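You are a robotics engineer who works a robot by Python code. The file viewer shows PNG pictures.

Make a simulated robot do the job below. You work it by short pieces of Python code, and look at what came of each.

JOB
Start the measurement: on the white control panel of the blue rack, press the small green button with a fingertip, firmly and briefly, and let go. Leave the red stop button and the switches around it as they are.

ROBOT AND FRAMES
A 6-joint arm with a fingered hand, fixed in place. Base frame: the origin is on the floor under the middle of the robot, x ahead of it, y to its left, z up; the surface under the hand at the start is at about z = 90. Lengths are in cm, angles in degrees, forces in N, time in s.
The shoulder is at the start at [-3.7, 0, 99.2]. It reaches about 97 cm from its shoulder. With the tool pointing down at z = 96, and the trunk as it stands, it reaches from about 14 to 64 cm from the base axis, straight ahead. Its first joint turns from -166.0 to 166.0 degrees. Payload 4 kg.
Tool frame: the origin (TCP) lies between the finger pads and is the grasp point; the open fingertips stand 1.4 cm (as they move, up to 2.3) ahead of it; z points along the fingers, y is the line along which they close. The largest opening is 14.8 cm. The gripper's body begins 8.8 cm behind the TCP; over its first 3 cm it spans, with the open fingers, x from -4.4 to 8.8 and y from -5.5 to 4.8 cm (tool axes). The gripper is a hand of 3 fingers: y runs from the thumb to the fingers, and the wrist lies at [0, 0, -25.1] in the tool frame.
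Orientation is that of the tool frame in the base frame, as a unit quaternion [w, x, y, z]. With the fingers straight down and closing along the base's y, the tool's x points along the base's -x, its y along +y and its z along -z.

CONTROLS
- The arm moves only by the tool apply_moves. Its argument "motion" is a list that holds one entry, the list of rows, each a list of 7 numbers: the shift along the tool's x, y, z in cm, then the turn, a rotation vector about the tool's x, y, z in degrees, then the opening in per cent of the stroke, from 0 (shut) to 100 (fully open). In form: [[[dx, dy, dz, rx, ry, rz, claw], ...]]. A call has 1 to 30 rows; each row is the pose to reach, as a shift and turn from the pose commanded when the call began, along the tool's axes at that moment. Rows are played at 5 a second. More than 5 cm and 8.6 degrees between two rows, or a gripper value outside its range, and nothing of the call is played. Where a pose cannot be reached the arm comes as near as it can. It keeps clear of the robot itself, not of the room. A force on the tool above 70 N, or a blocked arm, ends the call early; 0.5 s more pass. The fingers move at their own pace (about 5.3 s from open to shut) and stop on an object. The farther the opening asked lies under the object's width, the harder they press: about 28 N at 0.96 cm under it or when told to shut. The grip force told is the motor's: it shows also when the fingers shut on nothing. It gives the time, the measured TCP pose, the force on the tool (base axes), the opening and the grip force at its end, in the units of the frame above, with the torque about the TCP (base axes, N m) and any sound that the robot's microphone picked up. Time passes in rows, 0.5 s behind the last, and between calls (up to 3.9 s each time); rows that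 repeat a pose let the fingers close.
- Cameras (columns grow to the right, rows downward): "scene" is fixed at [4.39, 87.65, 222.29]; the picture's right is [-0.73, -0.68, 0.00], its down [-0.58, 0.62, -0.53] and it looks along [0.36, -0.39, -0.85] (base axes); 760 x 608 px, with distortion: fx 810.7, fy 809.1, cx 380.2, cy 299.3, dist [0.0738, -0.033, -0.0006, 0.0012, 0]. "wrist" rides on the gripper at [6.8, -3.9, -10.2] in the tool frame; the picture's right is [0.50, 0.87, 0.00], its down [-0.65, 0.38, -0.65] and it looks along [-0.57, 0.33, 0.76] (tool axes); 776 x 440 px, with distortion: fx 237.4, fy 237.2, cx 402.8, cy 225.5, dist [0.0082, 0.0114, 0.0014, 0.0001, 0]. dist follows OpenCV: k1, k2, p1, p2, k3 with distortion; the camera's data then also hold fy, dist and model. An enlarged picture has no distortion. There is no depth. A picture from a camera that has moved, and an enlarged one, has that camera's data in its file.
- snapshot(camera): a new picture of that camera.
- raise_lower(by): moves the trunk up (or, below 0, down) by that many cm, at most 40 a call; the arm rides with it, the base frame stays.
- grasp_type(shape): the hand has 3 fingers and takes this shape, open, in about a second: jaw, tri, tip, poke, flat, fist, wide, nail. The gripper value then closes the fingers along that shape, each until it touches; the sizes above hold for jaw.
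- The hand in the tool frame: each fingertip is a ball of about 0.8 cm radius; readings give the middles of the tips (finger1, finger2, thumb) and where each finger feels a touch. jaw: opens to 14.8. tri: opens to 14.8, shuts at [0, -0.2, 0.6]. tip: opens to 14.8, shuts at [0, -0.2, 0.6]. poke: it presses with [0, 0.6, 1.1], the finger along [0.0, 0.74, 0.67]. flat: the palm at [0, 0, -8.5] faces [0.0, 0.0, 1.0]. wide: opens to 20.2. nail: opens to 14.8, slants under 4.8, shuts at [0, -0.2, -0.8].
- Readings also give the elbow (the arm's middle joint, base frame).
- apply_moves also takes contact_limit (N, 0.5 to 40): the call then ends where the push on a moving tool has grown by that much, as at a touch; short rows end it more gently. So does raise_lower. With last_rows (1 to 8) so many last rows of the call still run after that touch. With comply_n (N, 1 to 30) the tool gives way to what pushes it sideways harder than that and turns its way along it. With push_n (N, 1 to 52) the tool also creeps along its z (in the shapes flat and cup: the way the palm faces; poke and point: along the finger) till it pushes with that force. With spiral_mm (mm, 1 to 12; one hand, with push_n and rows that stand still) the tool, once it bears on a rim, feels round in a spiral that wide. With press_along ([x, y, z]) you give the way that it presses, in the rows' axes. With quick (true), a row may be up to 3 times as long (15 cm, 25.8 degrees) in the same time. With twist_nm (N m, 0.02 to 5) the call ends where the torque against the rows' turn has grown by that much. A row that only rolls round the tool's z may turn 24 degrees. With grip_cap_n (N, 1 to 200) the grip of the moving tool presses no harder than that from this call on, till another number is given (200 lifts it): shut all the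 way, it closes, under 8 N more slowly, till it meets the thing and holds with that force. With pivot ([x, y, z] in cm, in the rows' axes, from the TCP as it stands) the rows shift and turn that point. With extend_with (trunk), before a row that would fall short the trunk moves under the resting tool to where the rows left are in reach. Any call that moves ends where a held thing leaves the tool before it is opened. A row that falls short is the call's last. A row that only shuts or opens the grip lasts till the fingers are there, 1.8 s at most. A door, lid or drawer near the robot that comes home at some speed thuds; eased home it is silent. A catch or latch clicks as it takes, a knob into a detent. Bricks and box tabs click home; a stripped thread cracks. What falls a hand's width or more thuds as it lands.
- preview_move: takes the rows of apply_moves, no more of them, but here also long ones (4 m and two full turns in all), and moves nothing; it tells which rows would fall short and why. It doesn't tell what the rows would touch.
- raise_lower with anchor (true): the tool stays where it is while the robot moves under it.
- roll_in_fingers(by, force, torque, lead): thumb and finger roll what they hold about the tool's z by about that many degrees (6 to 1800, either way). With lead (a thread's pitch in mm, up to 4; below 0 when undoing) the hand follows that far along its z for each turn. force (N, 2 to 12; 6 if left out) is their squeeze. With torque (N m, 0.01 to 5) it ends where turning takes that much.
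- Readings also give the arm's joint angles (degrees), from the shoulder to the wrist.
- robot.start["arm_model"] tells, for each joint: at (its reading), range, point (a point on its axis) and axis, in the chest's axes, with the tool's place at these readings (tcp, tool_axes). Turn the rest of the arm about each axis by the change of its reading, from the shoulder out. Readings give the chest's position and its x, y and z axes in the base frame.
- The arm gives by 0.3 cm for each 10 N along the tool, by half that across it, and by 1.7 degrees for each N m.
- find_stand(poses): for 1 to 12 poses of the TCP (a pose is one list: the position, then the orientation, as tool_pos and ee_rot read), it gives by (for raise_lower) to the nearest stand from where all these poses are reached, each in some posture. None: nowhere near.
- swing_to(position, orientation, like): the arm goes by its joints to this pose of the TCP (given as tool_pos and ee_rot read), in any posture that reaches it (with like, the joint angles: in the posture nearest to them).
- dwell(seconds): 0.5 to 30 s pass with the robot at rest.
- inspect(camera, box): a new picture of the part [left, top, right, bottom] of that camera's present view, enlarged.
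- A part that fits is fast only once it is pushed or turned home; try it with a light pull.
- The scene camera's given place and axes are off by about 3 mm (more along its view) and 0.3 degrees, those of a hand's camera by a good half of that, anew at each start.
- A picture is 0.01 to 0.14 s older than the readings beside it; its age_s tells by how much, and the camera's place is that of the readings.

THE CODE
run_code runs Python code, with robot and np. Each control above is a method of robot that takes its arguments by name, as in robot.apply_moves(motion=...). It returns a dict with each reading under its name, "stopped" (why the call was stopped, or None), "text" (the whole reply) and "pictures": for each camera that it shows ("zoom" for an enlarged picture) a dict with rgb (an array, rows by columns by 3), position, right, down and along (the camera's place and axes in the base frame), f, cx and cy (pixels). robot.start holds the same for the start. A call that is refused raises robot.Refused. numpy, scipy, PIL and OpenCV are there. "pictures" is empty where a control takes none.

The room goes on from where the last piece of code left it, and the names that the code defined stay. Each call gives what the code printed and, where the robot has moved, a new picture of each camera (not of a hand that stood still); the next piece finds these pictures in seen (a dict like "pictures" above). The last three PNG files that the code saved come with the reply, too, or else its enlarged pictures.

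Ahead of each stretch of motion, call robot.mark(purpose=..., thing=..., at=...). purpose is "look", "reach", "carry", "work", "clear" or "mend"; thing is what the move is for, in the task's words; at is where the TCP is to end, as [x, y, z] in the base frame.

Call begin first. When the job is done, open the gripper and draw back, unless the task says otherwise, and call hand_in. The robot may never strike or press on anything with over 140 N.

Request:
begin()

```text
The code runs in /workdir/runs/start0.
clock: 0.0
tool_pos: [49.86, -0.12, 118.89]
ee_rot: [-0.001, 0.0, 1.0, 0.0]
wrist_force: [-0.3, 0.1, 0.9]
ft_torque: [0.0, -0.01, 0.01]
finger_gap: 14.8
finger_force: 0.1
shape: jaw
fingertips: [[7.12, 4.06, 0.61], [-7.13, 4.11, 0.59], [-0.04, -8.27, 0.61]]
joint angles: [0.1, 18.1, 0.0, 42.8, 0.0, 107.6, -90.1]
elbow: [17.99, -0.28, 130.22]
trunk travel left (down, up): [-14.1, 17.6]
chest position: [-6.58, 0.07, 99.77]
chest axes: [[0.98, 0.0, -0.1992], [0.0, 1.0, 0.0], [0.1992, 0.0, 0.98]]
at 0 s; pictures: scene, wrist
```

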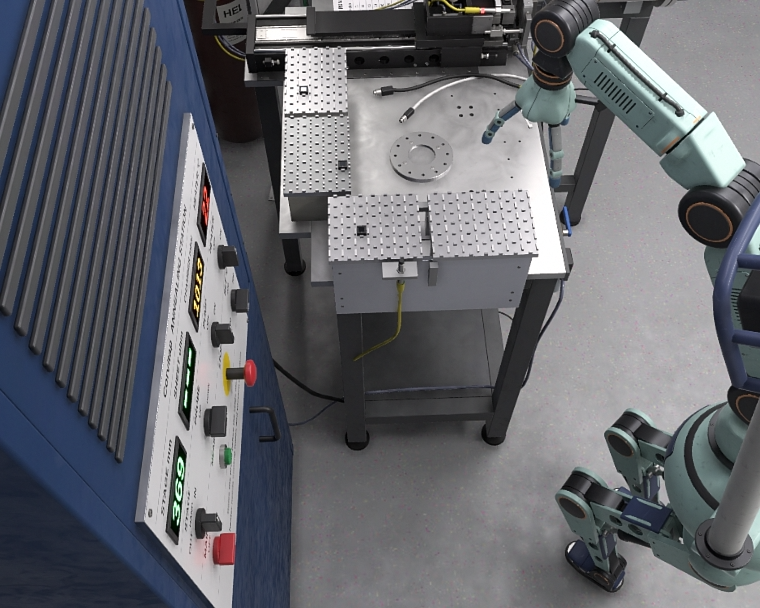

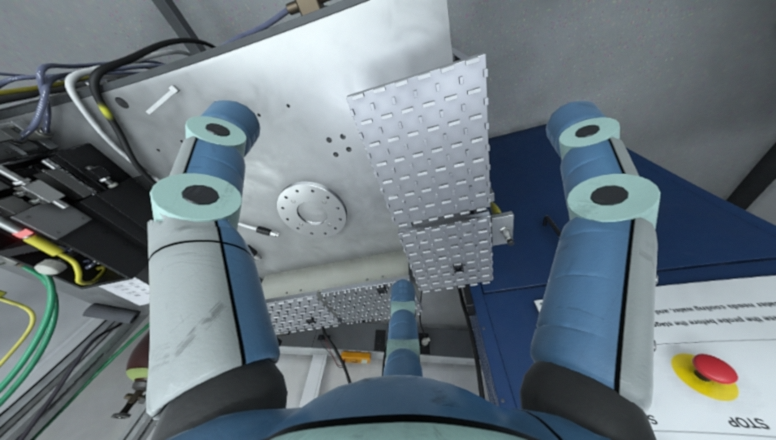

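```python
import json
print({k:v for k,v in robot.start.items() if k not in('pictures',)})
for k,p in robot.start['pictures'].items():
    print(k,{a:b for a,b in p.items() if a!='rgb'})
from PIL import Image
z1=robot.inspect(camera='scene',box=[130,330,330,590])
z2=robot.inspect(camera='scene',box=[130,100,330,400])
z3=robot.inspect(camera='wrist',box=[520,240,776,440])
for i,z in enumerate([z1,z2,z3]):
    p=z['pictures']['zoom']; print({a:b for a,b in p.items() if a!='rgb'}, p['rgb'].shape)
    Image.fromarray(p['rgb']).save(f'z{i}.png')
```

```text
{'stopped': None, 'text': 'clock: 0.0\ntool_pos: [49.86, -0.12, 118.89]\nee_rot: [-0.001, 0.0, 1.0, 0.0]\nwrist_force: [-0.3, 0.1, 0.9]\nft_torque: [0.0, -0.01, 0.01]\nfinger_gap: 14.8\nfinger_force: 0.1\nshape: jaw\nfingertips: [[7.12, 4.06, 0.61], [-7.13, 4.11, 0.59], [-0.04, -8.27, 0.61]]\njoint angles: [0.1, 18.1, 0.0, 42.8, 0.0, 107.6, -90.1]\nelbow: [17.99, -0.28, 130.22]\ntrunk travel left (down, up): [-14.1, 17.6]\nchest position: [-6.58, 0.07, 99.77]\nchest axes: [[0.98, 0.0, -0.1992], [0.0, 1.0, 0.0], [0.1992, 0.0, 0.98]]', 'clock': 0.0, 'tool_pos': [49.86, -0.12, 118.89], 'ee_rot': [-0.001, 0.0, 1.0, 0.0], 'wrist_force': [-0.3, 0.1, 0.9], 'ft_torque': [0.0, -0.01, 0.01], 'finger_gap': 14.8, 'finger_force': 0.1, 'shape': 'jaw', 'fingertips': [[7.12, 4.06, 0.61], [-7.13, 4.11, 0.59], [-0.04, -8.27, 0.61]], 'joint angles': [0.1, 18.1, 0.0, 42.8, 0.0, 107.6, -90.1], 'elbow': [17.99, -0.28, 130.22], 'trunk travel left (down, up)': [-14.1, 17.6], 'chest position': [-6.58, 0.07, 99.77], 'chest axes': [[0.98, 0.0, -0.1992], [0.0, 1.0, 0.0], [0.1992, 0.0, 0.98]], 'arm_model': {'at': [0.13, 18.09, 0.0, 42.75, 0.02, 107.63, -90.12], 'range': [[-164.0, 164.0], [-84.0, 118.0], [0.0, 0.0], [2.0, 147.0], [-164.0, 164.0], [-115.0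, 115.0], [-172.0, 172.0]], 'point': [[3.0, 0.0, -16.75], [3.0, 0.0, 0.0], [6.49, -0.01, 10.68], [18.24, -0.04, 34.41], [26.04, -0.05, 43.12], [46.57, -0.1, 54.57], [47.96, -0.1, 47.71]], 'axis': [[0.0, 0.0, -1.0], [0.0023, 1.0, 0.0], [0.0, 0.0, 0.0], [0.0023, 1.0, 0.0], [0.8733, -0.002, 0.4872], [0.0021, 1.0, 0.0004], [0.1999, -0.0001, -0.9798]], 'slides': [False, False, False, False, False, False, False], 'tcp': [51.58, -0.1, 30.01], 'tool_axes': [[-0.9798, 0.0001, -0.1999], [0.0001, 1.0, -0.0001], [0.1999, -0.0001, -0.9798]]}}
scene {'position': array([  4.39,  87.65, 222.29]), 'right': array([-0.7336, -0.6795,  0.    ]), 'down': array([-0.5765,  0.6224, -0.5293]), 'along': array([ 0.3597, -0.3884, -0.8484]), 'f': 810.7, 'cx': 380.2, 'cy': 299.3, 'fy': 809.1, 'dist': array([ 0.0738, -0.033 , -0.0006,  0.0012,  0.    ]), 'model': 'radial', 'age_s': 0.107}
wrist {'position': array([ 43.05,  -4.01, 129.09]), 'right': array([-0.5004,  0.8658, -0.0011]), 'down': array([0.6534, 0.3786, 0.6555]), 'along': array([ 0.5679,  0.3273, -0.7552]), 'f': 237.4, 'cx': 402.8, 'cy': 225.5, 'fy': 237.2, 'dist': array([0.0082, 0.0114, 0.0014, 0.0001, 0.    ]), 'model': 'radial', 'age_s': 0.13}
{'position': array([  4.39,  87.65, 222.29]), 'right': array([-0.7336, -0.6795,  0.    ]), 'down': array([-0.5765,  0.6224, -0.5293]), 'along': array([ 0.3597, -0.3884, -0.8484]), 'f': 1904.6, 'cx': 730.8, 'cy': -72.0, 'age_s': 0.107} (607, 760, 3)
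{'position': array([  4.39,  87.65, 222.29]), 'right': array([-0.7336, -0.6795,  0.    ]), 'down': array([-0.5765,  0.6224, -0.5293]), 'along': array([ 0.3597, -0.3884, -0.8484]), 'f': 1642.1, 'cx': 682.5, 'cy': 402.5, 'age_s': 0.107} (607, 760, 3)
{'position': array([ 43.05,  -4.01, 129.09]), 'right': array([-0.5004,  0.8658, -0.0011]), 'down': array([0.6534, 0.3786, 0.6555]), 'along': array([ 0.5679,  0.3273, -0.7552]), 'f': 534.1, 'cx': -107.0, 'cy': -29.1, 'age_s': 0.13} (443, 776, 3)
at 0 s; pictures: z0.png, z1.png, z2.png
```

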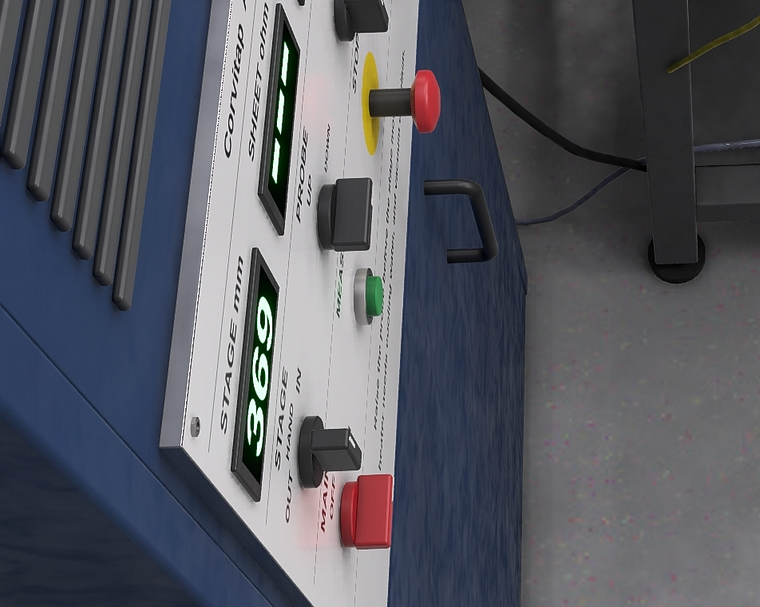

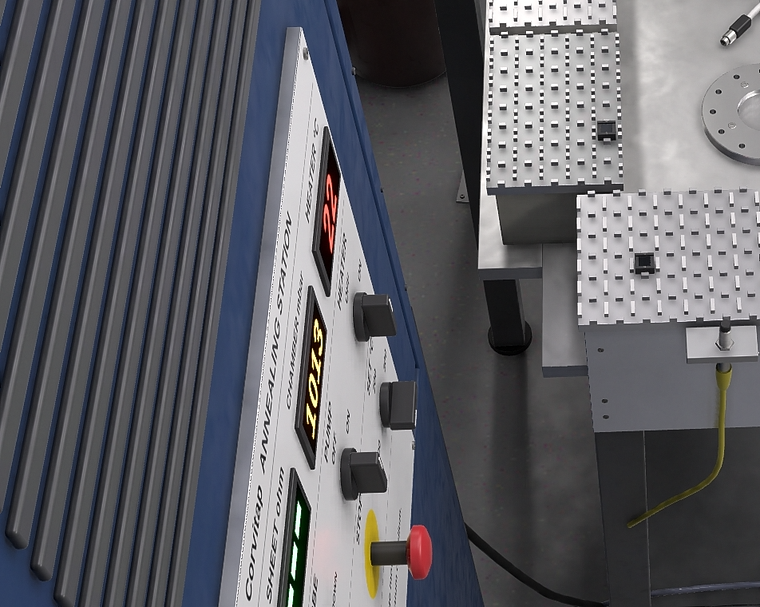

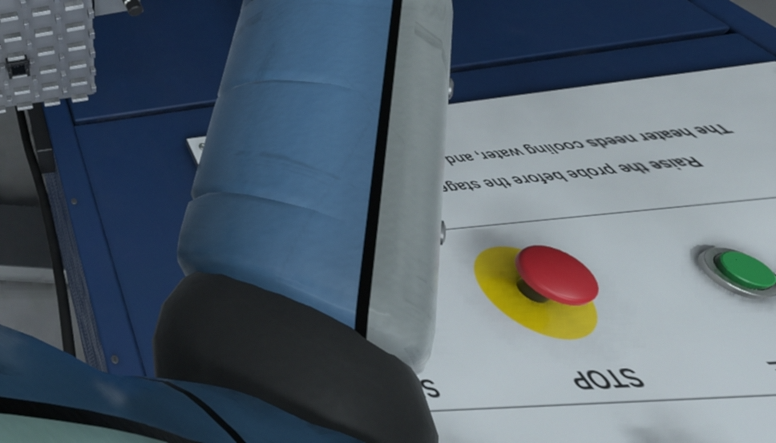

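```python
za=robot.inspect(camera='scene',box=[170,410,290,506])['pictures']['zoom']
zb=robot.inspect(camera='wrist',box=[660,330,776,420])['pictures']['zoom']
zc=robot.inspect(camera='scene',box=[175,325,295,421])['pictures']['zoom']
for i,p in enumerate([za,zb,zc]):
    print({a:b for a,b in p.items() if a!='rgb'}, p['rgb'].shape)
    Image.fromarray(p['rgb']).save(f'z{i}.png')
import cv2
def ray(p,u,v):
    if 'dist' in p:
        K=np.array([[p['f'],0,p['cx']],[0,p['fy'],p['cy']],[0,0,1]])
        x,y=cv2.undistortPoints(np.array([[[u,v]]],float),K,np.array(p['dist']))[0,0]
    else:
        x=(u-p['cx'])/p['f']; y=(v-p['cy'])/p['f']
    d=x*np.array(p['right'])+y*np.array(p['down'])+np.array(p['along'])
    return np.array(p['position'],float),d/np.linalg.norm(d)
def tri(*rs):
    A=np.zeros((3,3));b=np.zeros(3)
    for o,d in rs:
        M=np.eye(3)-np.outer(d,d);A+=M;b+=M@o
    X=np.linalg.solve(A,b)
    return X,[float(np.linalg.norm(np.cross(X-o,d))) for o,d in rs]
S1=z1['pictures']['zoom'];S2=z2['pictures']['zoom'];W1=z3['pictures']['zoom']
print('green',tri(ray(S1,378,296),ray(W1,746,269)))
print('red',tri(ray(S1,430,101),ray(W1,558,274)))
print('yellow',tri(ray(S1,371,103),ray(W1,535,292)))
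```

```text
{'position': array([  4.39,  87.65, 222.29]), 'right': array([-0.7336, -0.6795,  0.    ]), 'down': array([-0.5765,  0.6224, -0.5293]), 'along': array([ 0.3597, -0.3884, -0.8484]), 'f': 5135.6, 'cx': 1326.8, 'cy': -699.4, 'age_s': 0.107} (607, 760, 3)
{'position': array([ 43.05,  -4.01, 129.09]), 'right': array([-0.5004,  0.8658, -0.0011]), 'down': array([0.6534, 0.3786, 0.6555]), 'along': array([ 0.5679,  0.3273, -0.7552]), 'f': 1180.2, 'cx': -1080.9, 'cy': -478.0, 'age_s': 0.13} (443, 776, 3)
{'position': array([  4.39,  87.65, 222.29]), 'right': array([-0.7336, -0.6795,  0.    ]), 'down': array([-0.5765,  0.6224, -0.5293]), 'along': array([ 0.3597, -0.3884, -0.8484]), 'f': 5122.7, 'cx': 1294.6, 'cy': -162.4, 'age_s': 0.107} (607, 760, 3)
green (array([ 48.27461687,  71.40337137, 113.73466524]), [0.012523594298725363, 0.012523594298716068])
red (array([ 55.6126027 ,  60.47122083, 113.78378634]), [0.0006555692269373897, 0.0006555692269315164])
yellow (array([ 58.19162118,  63.1340521 , 113.85080378]), [0.027797084535502004, 0.027797084535498978])
at 0 s; pictures: z0.png, z1.png, z2.png
```

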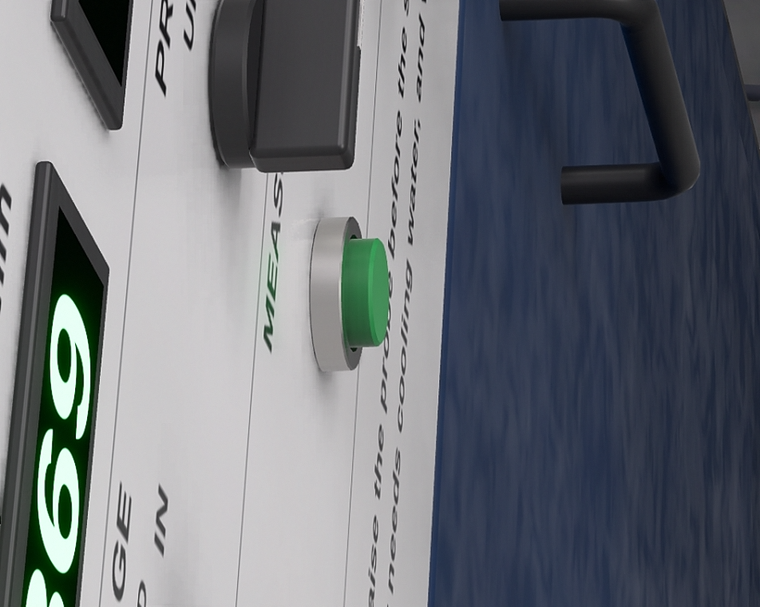

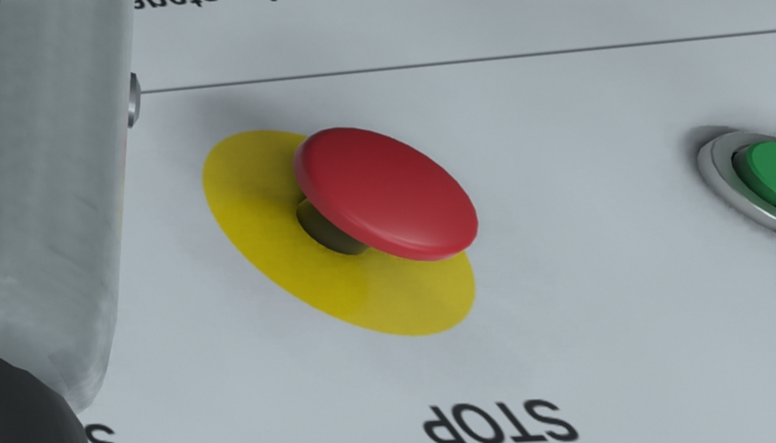

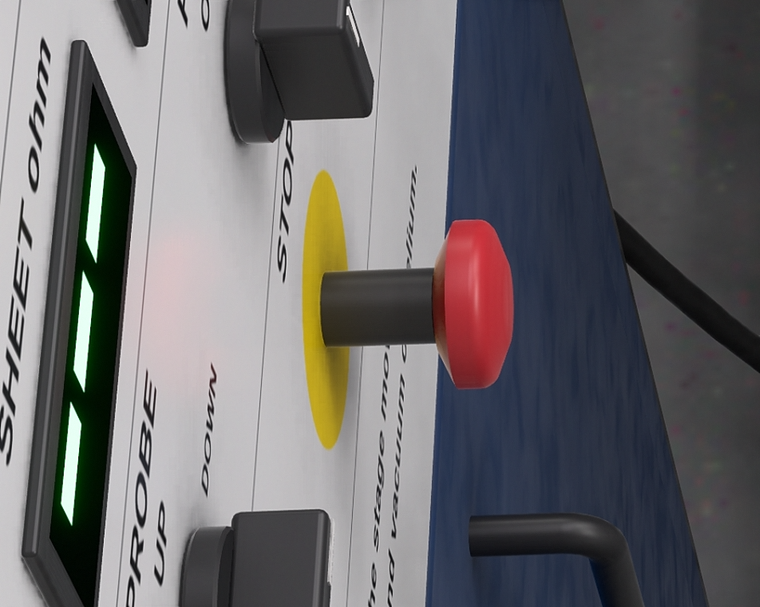

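```python
def atz(r,z):
    o,d=r; return o+d*(z-o[2])/d[2]
a=atz(ray(S1,182,447),135);b=atz(ray(S2,301,27),135)
t=(b-a)/np.linalg.norm(b-a);print(a,b,t,np.degrees(np.arctan2(t[1],t[0])))
a=atz(ray(S1,387,600),100);b=atz(ray(S1,419,5),100)
t2=(b-a)/np.linalg.norm(b-a);print(t2,np.degrees(np.arctan2(t2[1],t2[0])))
a=atz(ray(zb,776,31),110);b=atz(ray(zb,142,92),110)
t3=(b-a)/np.linalg.norm(b-a);print(t3,np.degrees(np.arctan2(t3[1],t3[0])))
n=np.array([-t[1],t[0],0]) # into panel
print('n',n)
Y=tri(ray(zc,326,309),ray(zb,339,232));print(Y);Y=Y[0]
def onplane(r,h=0):
    o,d=r; P=Y-h*n; return o+d*((P-o)@n)/(d@n)
G=tri(ray(za,377,292),ray(W1,746,269));print(G);G=G[0]
def loc(X): return np.round([(X-G)@t,X[2]-G[2],-(X-Y)@n],2)
print('G',loc(G))
for nm,r in dict(gbase=ray(za,322,294),probe=ray(S1,325,217),stage=ray(S1,309,452),main=ray(S1,349,514),stop=ray(zc,326,309),TL=ray(S1,182,447),TR=ray(S2,301,27),bot=ray(S1,387,600),handle=ray(S1,425,188),handle2=ray(S1,448,256)).items():
    print(nm,np.round(onplane(r),1),loc(onplane(r)))
zd=robot.inspect(camera='wrist',box=[700,300,776,440])['pictures']['zoom']
print({a:b for a,b in zd.items() if a!='rgb'})
```

```text
[ 40.79516514  85.62716988 135.        ] [ 83.83110038  42.90358673 135.        ] [ 0.70967749 -0.70452669  0.        ] -44.791319062429956
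[ 7.08210441e-01 -7.06001396e-01  3.34667518e-16] -44.91050218930941
[ 0.70281799 -0.71136971  0.        ] -45.346468458676696
n [0.70452669 0.70967749 0.        ]
(array([ 58.18006985,  63.16479739, 113.86678485]), [0.031844294391271594, 0.03184429439126958])
(array([ 48.26811087,  71.36764359, 113.74030824]), [0.01686589663274121, 0.01686589663276034])
G [0.   0.   1.16]
gbase [ 49.   72.3 114. ] [-0.1   0.24  0.  ]
probe [ 49.2  72.  125.1] [ 0.22 11.34  0.  ]
stage [ 40.1  81.1 124.6] [-12.64  10.87   0.  ]
main [ 40.2  81.1 112.5] [-12.59  -1.25   0.  ]
stop [ 58.2  63.2 114. ] [12.79  0.23  0.  ]
TL [ 35.2  85.9 148.3] [-19.51  34.57   0.  ]
TR [ 71.7  49.7 148.3] [31.89 34.57  0.  ]
bot [39.1 82.1 97.8] [-14.07 -15.91  -0.  ]
handle [61.6 59.8 90.2] [ 17.63 -23.52   0.  ]
handle2 [61.7 59.7 76.5] [ 17.77 -37.24  -0.  ]
{'position': array([ 43.05,  -4.01, 129.09]), 'right': array([-0.5004,  0.8658, -0.0011]), 'down': array([0.6534, 0.3786, 0.6555]), 'along': array([ 0.5679,  0.3273, -0.7552]), 'f': 798.9, 'cx': -544.6, 'cy': -231.2, 'age_s': 0.13}
at 0 s; pictures: 008_zoom.png
```

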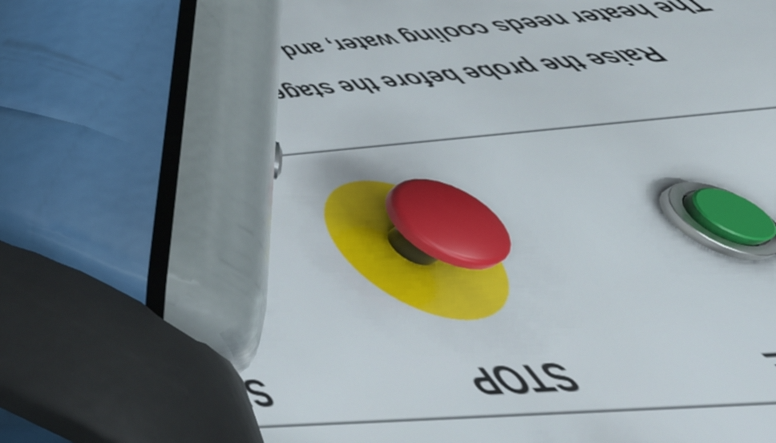

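```python
from scipy.spatial.transform import Rotation as R, Slerp
S0=robot.start['pictures']['scene'];W0=robot.start['pictures']['wrist']
print('box corner',tri(ray(S0,527,190),ray(W0,347,96)),tri(ray(S0,537,254),ray(W0,486,54)),tri(ray(S0,329,261),ray(W0,493,282)))
G2=tri(ray(za,377,292),ray(zd,734,214));print(G2)
G=G2[0]
n=np.array([1,1,0])/np.sqrt(2);Z=np.array([0,0,1.])
def Rq(q): return R.from_quat([q[1],q[2],q[3],q[0]])
def qR(r): q=r.as_quat(); return [q[3],q[0],q[1],q[2]]
def Rt(a):
    a=np.radians(a); z=n*np.cos(a)-Z*np.sin(a); y=n*np.sin(a)+Z*np.cos(a)
    return R.from_matrix(np.c_[np.cross(y,z),y,z])
def row(P0,R0,P,Rr,c=100):
    return [*map(float,R0.inv().apply(P-P0)),*map(float,(R0.inv()*Rr).as_rotvec(degrees=True)),c]
P0=np.array(robot.start['tool_pos']);R0=Rq(robot.start['ee_rot'])
for a in (15,25,35,48):
    Rr=Rt(a); Pc=G-0.8*n-Rr.apply([0,0,0.6])
    sl=Slerp([0,1],R.concatenate([R0,Rr]))
    rows=[row(P0,R0,P0+(Pc-7*n-P0)*s,sl(s)) for s in np.linspace(0,1,21)[1:]]+[row(P0,R0,Pc+k*n,Rr) for k in (-4,-2,0,1)]
    print(a,Pc,robot.preview_move(motion=[rows])['text'])
```

```text
box corner (array([52.13249898, -6.13947505, 99.65740328]), [0.36002062915250227, 0.3600206291525264]) (array([41.55686692,  4.63633212, 99.75626611]), [0.3323033263187905, 0.33230332631878656]) (array([ 68.75851971,  31.97834898, 100.08655128]), [0.052385194543604116, 0.05238519454358028])
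(array([ 48.21432724,  71.37170822, 113.75441697]), [0.027718828314330753, 0.027718828314332672])
15 [ 47.23883419  70.39621518 113.9097084 ] every row is in reach
fingertips at the last pose, as now bent (base frame): [[44.1, 77.3, 117.7], [54.1, 67.3, 117.8], [46.9, 70.0, 105.9]]
25 [ 47.26412798  70.42150897 114.00798793] every row is in reach
fingertips at the last pose, as now bent (base frame): [[44.6, 77.8, 117.5], [54.6, 67.7, 117.5], [45.9, 69.1, 106.4]]
35 [ 47.30110503  70.45848602 114.09856283] would fall short: row 23, 24 (row 23: the arm is stretched; short by 0.6 cm and 0.0 degrees; the last pose is in reach with the trunk moved by 5.0 cm; with extend_with the robot looks for a place from which the rows are in reach)
fingertips at the last pose, as now bent (base frame): [[45.0, 78.2, 117.1], [55.1, 68.2, 117.2], [45.1, 68.2, 107.1]]
48 [ 47.36475374  70.52213472 114.20030386] would fall short: row 21, 22, 23, 24 (row 21: the arm is stretched; short by 2.5 cm and 0.0 degrees; no clear posture reaches the last pose from here; with extend_with the robot looks for a place from which the rows are in reach)
fingertips at the last pose, as now bent (base frame): [[45.5, 78.7, 116.5], [55.5, 68.7, 116.6], [44.1, 67.2, 108.3]]
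at 0 s; pictures: scene, wrist
```

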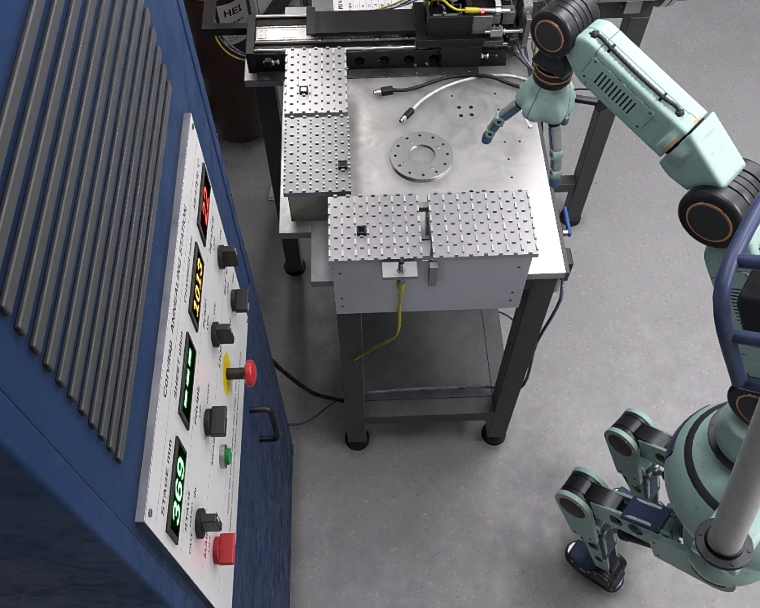

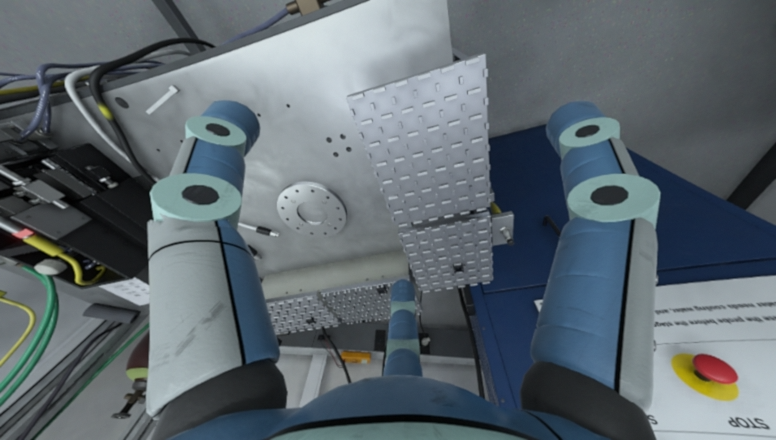

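```python
Rr=Rt(25); Pc=G-0.8*n-Rr.apply([0,0,0.6])
robot.mark(purpose='reach',thing='small green button',at=[float(x) for x in Pc-6*n])
r=robot.grasp_type(shape='poke');print(r['text'])
```

```text
clock: 1.6
tool_pos: [49.86, -0.12, 118.89]
ee_rot: [-0.001, 0.0, 1.0, 0.0]
wrist_force: [-0.2, -1.0, -0.2]
ft_torque: [0.01, 0.01, 0.02]
finger_gap: 0.0
finger_force: 0.0
shape: poke
fingertips: [[1.43, 0.85, -3.09], [-1.52, 0.79, -3.0], [0.05, 0.38, 0.5]]
joint angles: [0.1, 18.1, 0.0, 42.7, 0.0, 107.6, -90.1]
elbow: [17.99, -0.28, 130.22]
trunk travel left (down, up): [-14.1, 17.6]
chest position: [-6.58, 0.07, 99.77]
chest axes: [[0.98, 0.0, -0.1992], [0.0, 1.0, 0.0], [0.1992, 0.0, 0.98]]
at 2 s; pictures: scene, wrist
```

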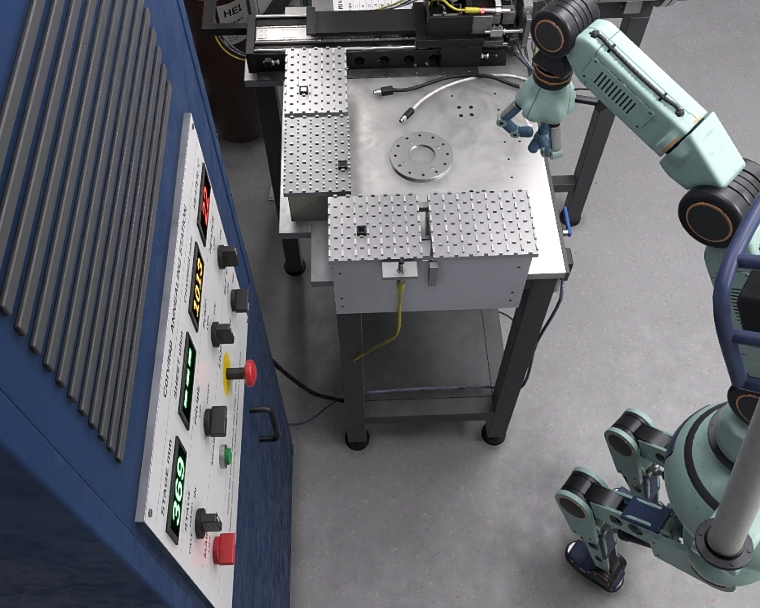

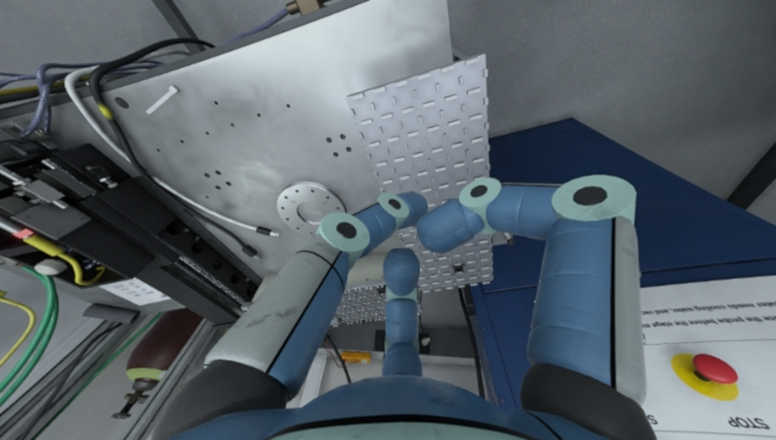

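```python
tip=np.array(r['fingertips'][2])
Rr=Rt(23); Pc=G-0.8*n-Rr.apply(tip); Ppre=Pc-5*n
P0=np.array(r['tool_pos']);R0=Rq(r['ee_rot'])
sl=Slerp([0,1],R.concatenate([R0,Rr]))
C=Ppre-10*n
u=np.linspace(0,1,400)[:,None];B=(1-u)**2*P0+2*u*(1-u)*C+u**2*Ppre
L=np.r_[0,np.cumsum(np.linalg.norm(np.diff(B,axis=0),axis=1))]
rows=[]
for k in np.linspace(0,1,25)[1:]:
    s=3*k*k-2*k**3
    P=np.array([np.interp(s*L[-1],L,B[:,i]) for i in range(3)])
    rows.append(row(P0,R0,P,sl(min(1,s))))
pv=robot.preview_move(motion=[rows]);print(pv['text'])
if 'every row is in reach' in pv['text']:
    robot.mark(purpose='reach',thing='small green button',at=[float(x) for x in Ppre])
    r=robot.apply_moves(motion=[rows]);print(r['text'],r['stopped'],Ppre,qR(Rr))
```

```text
every row is in reach
fingertips at the last pose, as now bent (base frame): [[41.0, 66.2, 115.6], [43.1, 64.1, 115.6], [44.2, 67.3, 113.8]]
clock: 6.9
tool_pos: [43.68, 66.9, 113.52]
ee_rot: [0.211, 0.318, 0.771, 0.51]
wrist_force: [0.5, 0.1, -0.2]
ft_torque: [0.01, -0.01, -0.02]
finger_gap: 0.0
finger_force: 0.0
shape: poke
fingertips: [[1.73, 0.89, -3.26], [-1.63, 0.88, -3.21], [-0.07, 0.02, 0.64]]
joint angles: [-63.1, 29.7, 0.0, 67.9, -69.4, 21.5, 65.0]
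elbow: [12.11, 19.49, 127.48]
joints allow a turn about the tool's z of: [110.0, -240.0]
trunk travel left (down, up): [-14.1, 17.6]
chest position: [-6.58, 0.07, 99.77]
chest axes: [[0.98, 0.0, -0.1992], [0.0, 1.0, 0.0], [0.1992, 0.0, 0.98]] None [ 43.71802595  66.80469626 113.59999069] [np.float64(0.21121713998845856), np.float64(0.31911428858924845), np.float64(0.7704100434592055), np.float64(0.5099232839657933)]
at 7 s; pictures: scene, wrist
```

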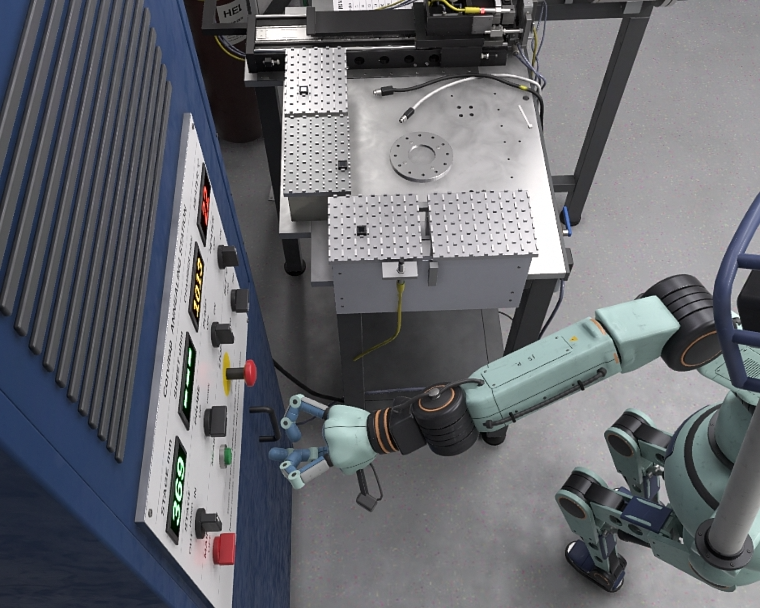

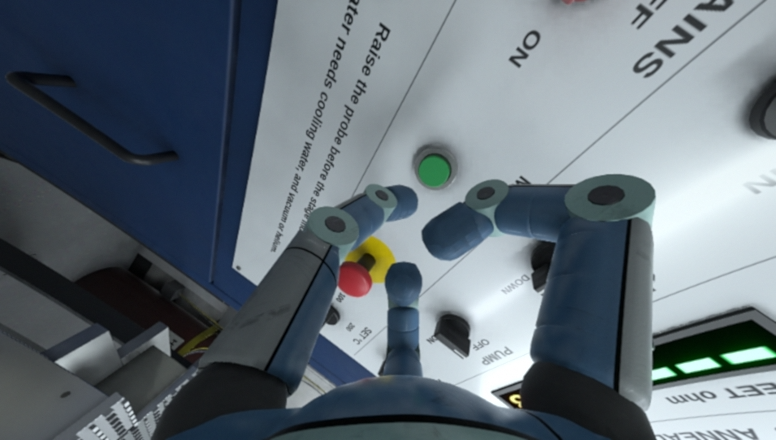

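```python
we=robot.inspect(camera='wrist',box=[350,130,500,230])['pictures']['zoom']
se=robot.inspect(camera='scene',box=[190,390,340,510])['pictures']['zoom']
def proj(p,X):
    d=np.array(X)-p['position'];zz=d@p['along'];return np.array([p['cx']+p['f']*(d@p['right'])/zz,p['cy']+p['f']*(d@p['down'])/zz])
Pm=np.array(r['tool_pos']);Rm=Rq(r['ee_rot']);T=Pm+Rm.apply(r['fingertips'][2]);print(T)
for i,p in enumerate([we,se]):
    im=p['rgb'].copy()
    for X in (G,T):
        q=proj(p,X);print(q);cv2.drawMarker(im,tuple(int(round(v)) for v in q),(255,0,255),cv2.MARKER_CROSS,12,1)
    Image.fromarray(im).save(f'y{i}.png')
im=we['rgb'].astype(int);m=((im[...,1]-im[...,0]>50)&(im[...,1]-im[...,2]>30)&(im[...,1]>110)).astype(np.uint8)
c=max(cv2.findContours(m,cv2.RETR_EXTERNAL,cv2.CHAIN_APPROX_NONE)[0],key=cv2.contourArea);e=cv2.fitEllipse(c);print(e,we['f'])
print(tri(ray(we,*e[0]),ray(za,377,292)),tri(ray(we,*e[0]),ray(zd,734,214)),tri(ray(we,*e[0]),ray(za,377,292),ray(zd,734,214)))
```

```text
[ 44.15085994  67.27351833 113.28832139]
[417.44973324 217.83675387]
[282.20601553 328.91220433]
[202.46035321 334.71009351]
[412.54032677 332.45515756]
((426.911865234375, 185.46653747558594), (128.365478515625, 133.8146514892578), 114.02859497070312) 1049.3
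(array([ 48.13855442,  71.61616442, 113.63379622]), [0.29092628572417234, 0.2909262857241647]) (array([ 48.23317819,  71.97665128, 113.58070018]), [0.039444462776558685, 0.039444462776570204]) (array([ 48.16939654,  71.62589883, 113.655814  ]), [0.30242055917280053, 0.28245863710714986, 0.05140204598987332])
at 7 s; pictures: y0.png, y1.png
```

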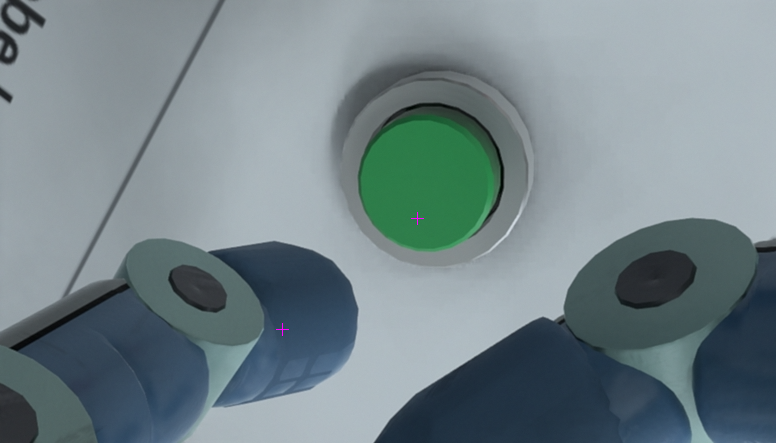

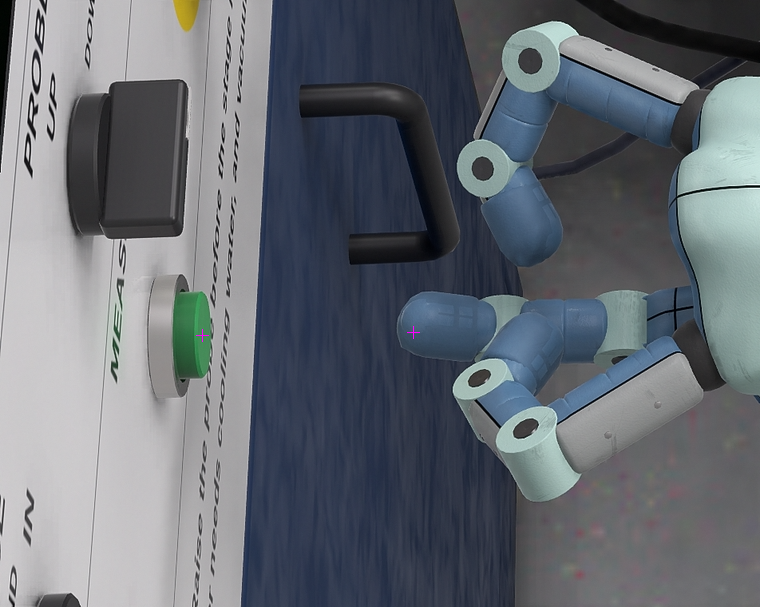

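```python
G=np.array([48.27,71.93,113.58])
D=G-0.85*n-T; d0=D@n; lat=D-d0*n; print(d0,lat)
def rw(v): return [*map(float,Rr.inv().apply(v)),0,0,0,100]
ds=list(np.linspace(0,d0-0.4,11)[1:])+list(d0+np.arange(-0.2,1.41,0.2))
rows=[rw(d*n+lat*min(1,d/3.5)) for d in ds]
back=[0,0.8,2.2,3.6,4.5]
rows+=[rw((ds[-1]-b)*n+lat) for b in back]
pv=robot.preview_move(motion=[rows]);print(len(rows),pv['text'])
if 'every row is in reach' in pv['text']:
    robot.mark(purpose='work',thing='small green button',at=[float(x) for x in Pm+D+0.4*n])
    r=robot.apply_moves(motion=[rows],contact_limit=12,last_rows=len(back));print(r['text'],r['stopped'])
    robot.inspect(camera='scene',box=[130,320,340,560])
```

```text
5.355301637492188 [-0.26867081  0.26867081  0.29167861]
24 every row is in reach
fingertips at the last pose, as now bent (base frame): [[42.0, 68.0, 116.0], [44.4, 65.7, 116.0], [45.5, 69.1, 113.7]]
clock: 12.4
tool_pos: [44.41, 68.06, 113.97]
ee_rot: [0.212, 0.318, 0.77, 0.511]
wrist_force: [-0.8, 0.2, -0.6]
ft_torque: [-0.01, 0.0, -0.01]
finger_gap: 0.0
finger_force: 0.1
shape: poke
fingertips: [[1.73, 0.89, -3.26], [-1.63, 0.88, -3.21], [-0.07, 0.02, 0.64]]
joint angles: [-63.0, 32.4, 0.0, 62.8, -64.0, 22.3, 59.0]
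elbow: [12.33, 20.64, 126.24]
joints allow a turn about the tool's z of: [110.0, -230.0]
a touch in row 18; it went on from row 20
trunk travel left (down, up): [-14.1, 17.6]
chest position: [-6.57, 0.08, 99.77]
chest axes: [[0.9799, 0.0, -0.1993], [0.0, 1.0, -0.0001], [0.1993, 0.0001, 0.9799]]
heard: click None
at 12 s; pictures: scene, wrist, 023_zoom.png
```

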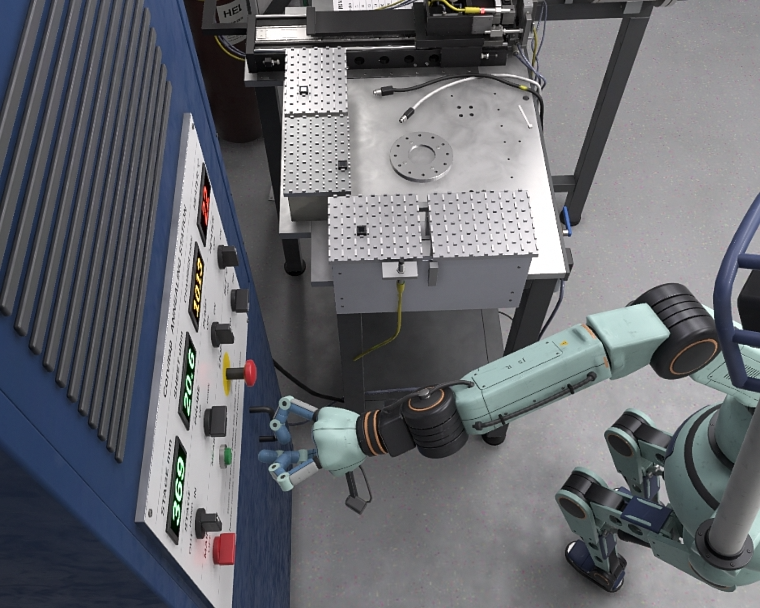

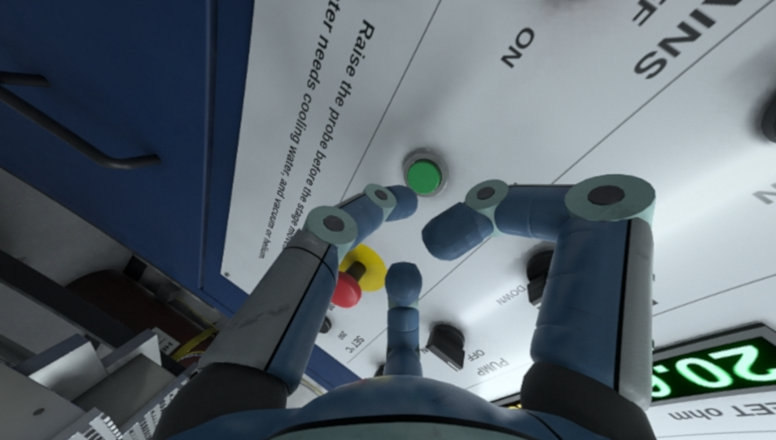

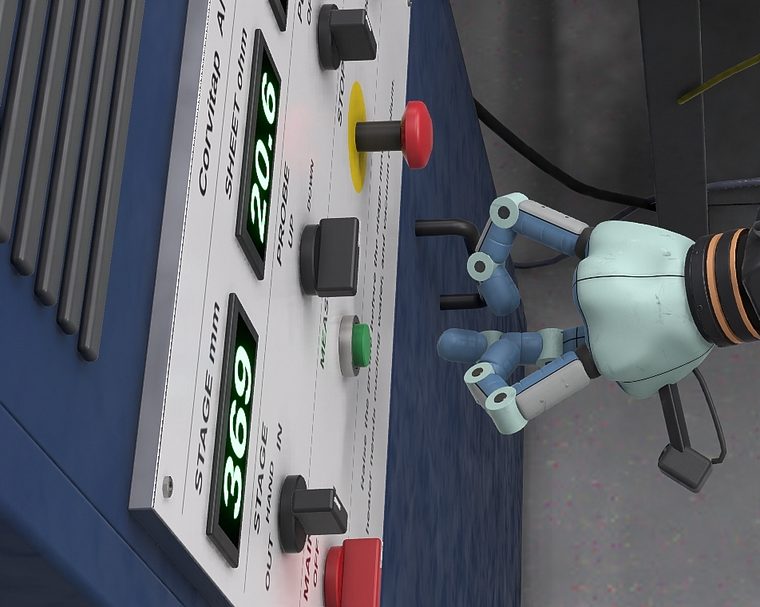

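```python
Pm=np.array(r['tool_pos'])
rows=[rw(-12*(3*k*k-2*k**3)*n) for k in np.linspace(0,1,7)[1:]]
pv=robot.preview_move(motion=[rows]);print(pv['text'])
if 'every row is in reach' in pv['text']:
    robot.mark(purpose='clear',thing='small green button',at=[float(x) for x in Pm-12*n])
    r=robot.apply_moves(motion=[rows]);print(r['text'],r['stopped'])
    robot.inspect(camera='scene',box=[130,150,400,590])
```

```text
every row is in reach
fingertips at the last pose, as now bent (base frame): [[32.8, 58.9, 116.0], [35.2, 56.6, 116.0], [36.3, 60.0, 113.7]]
clock: 14.1
tool_pos: [35.96, 59.59, 113.9]
ee_rot: [0.212, 0.318, 0.77, 0.511]
wrist_force: [0.9, 0.5, -0.8]
ft_torque: [-0.04, 0.0, -0.03]
finger_gap: 0.0
finger_force: 0.0
shape: poke
fingertips: [[1.73, 0.89, -3.26], [-1.63, 0.88, -3.21], [-0.07, 0.02, 0.64]]
joint angles: [-67.4, 13.9, 0.0, 93.7, -94.0, 24.2, 92.5]
elbow: [8.0, 11.72, 132.81]
joints allow a turn about the tool's z of: [80.0, -260.0]
trunk travel left (down, up): [-14.1, 17.6]
chest position: [-6.58, 0.06, 99.77]
chest axes: [[0.98, 0.0, -0.1992], [0.0, 1.0, 0.0001], [0.1992, -0.0001, 0.98]] None
at 14 s; pictures: scene, wrist, 027_zoom.png
```

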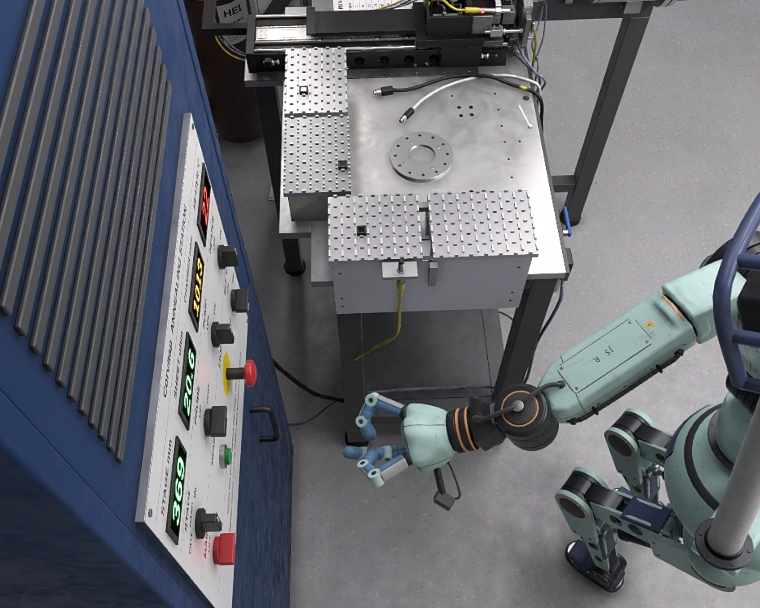

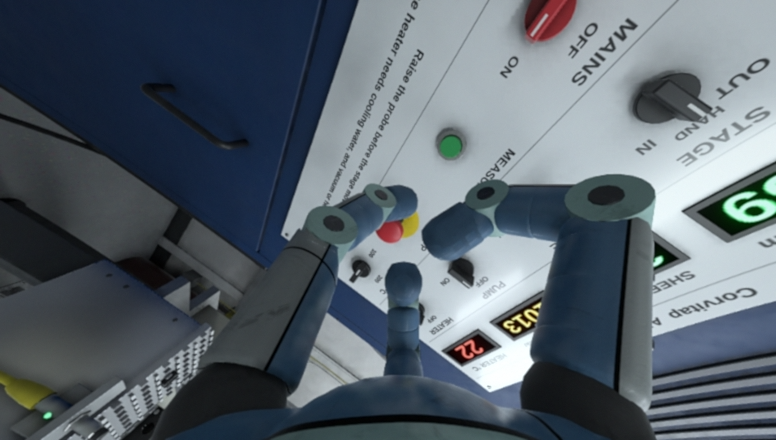

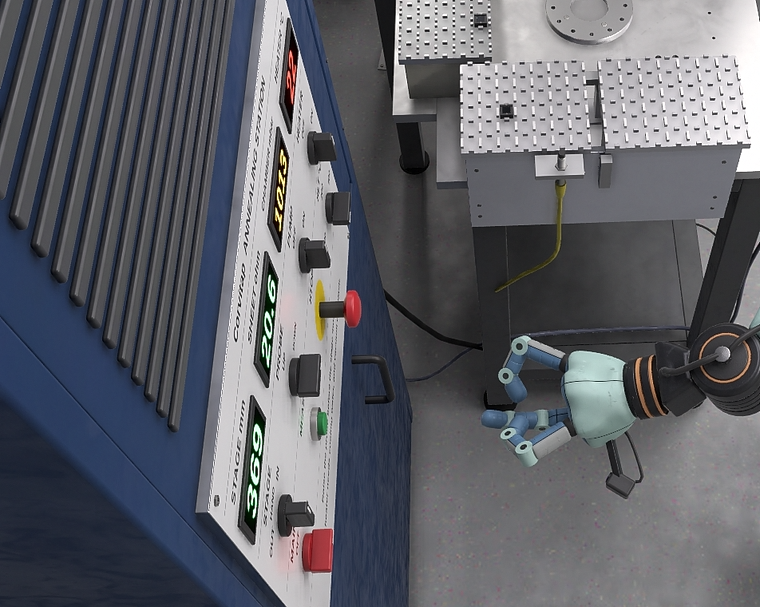

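Request:
hand_in()

```text
Handed in.
```

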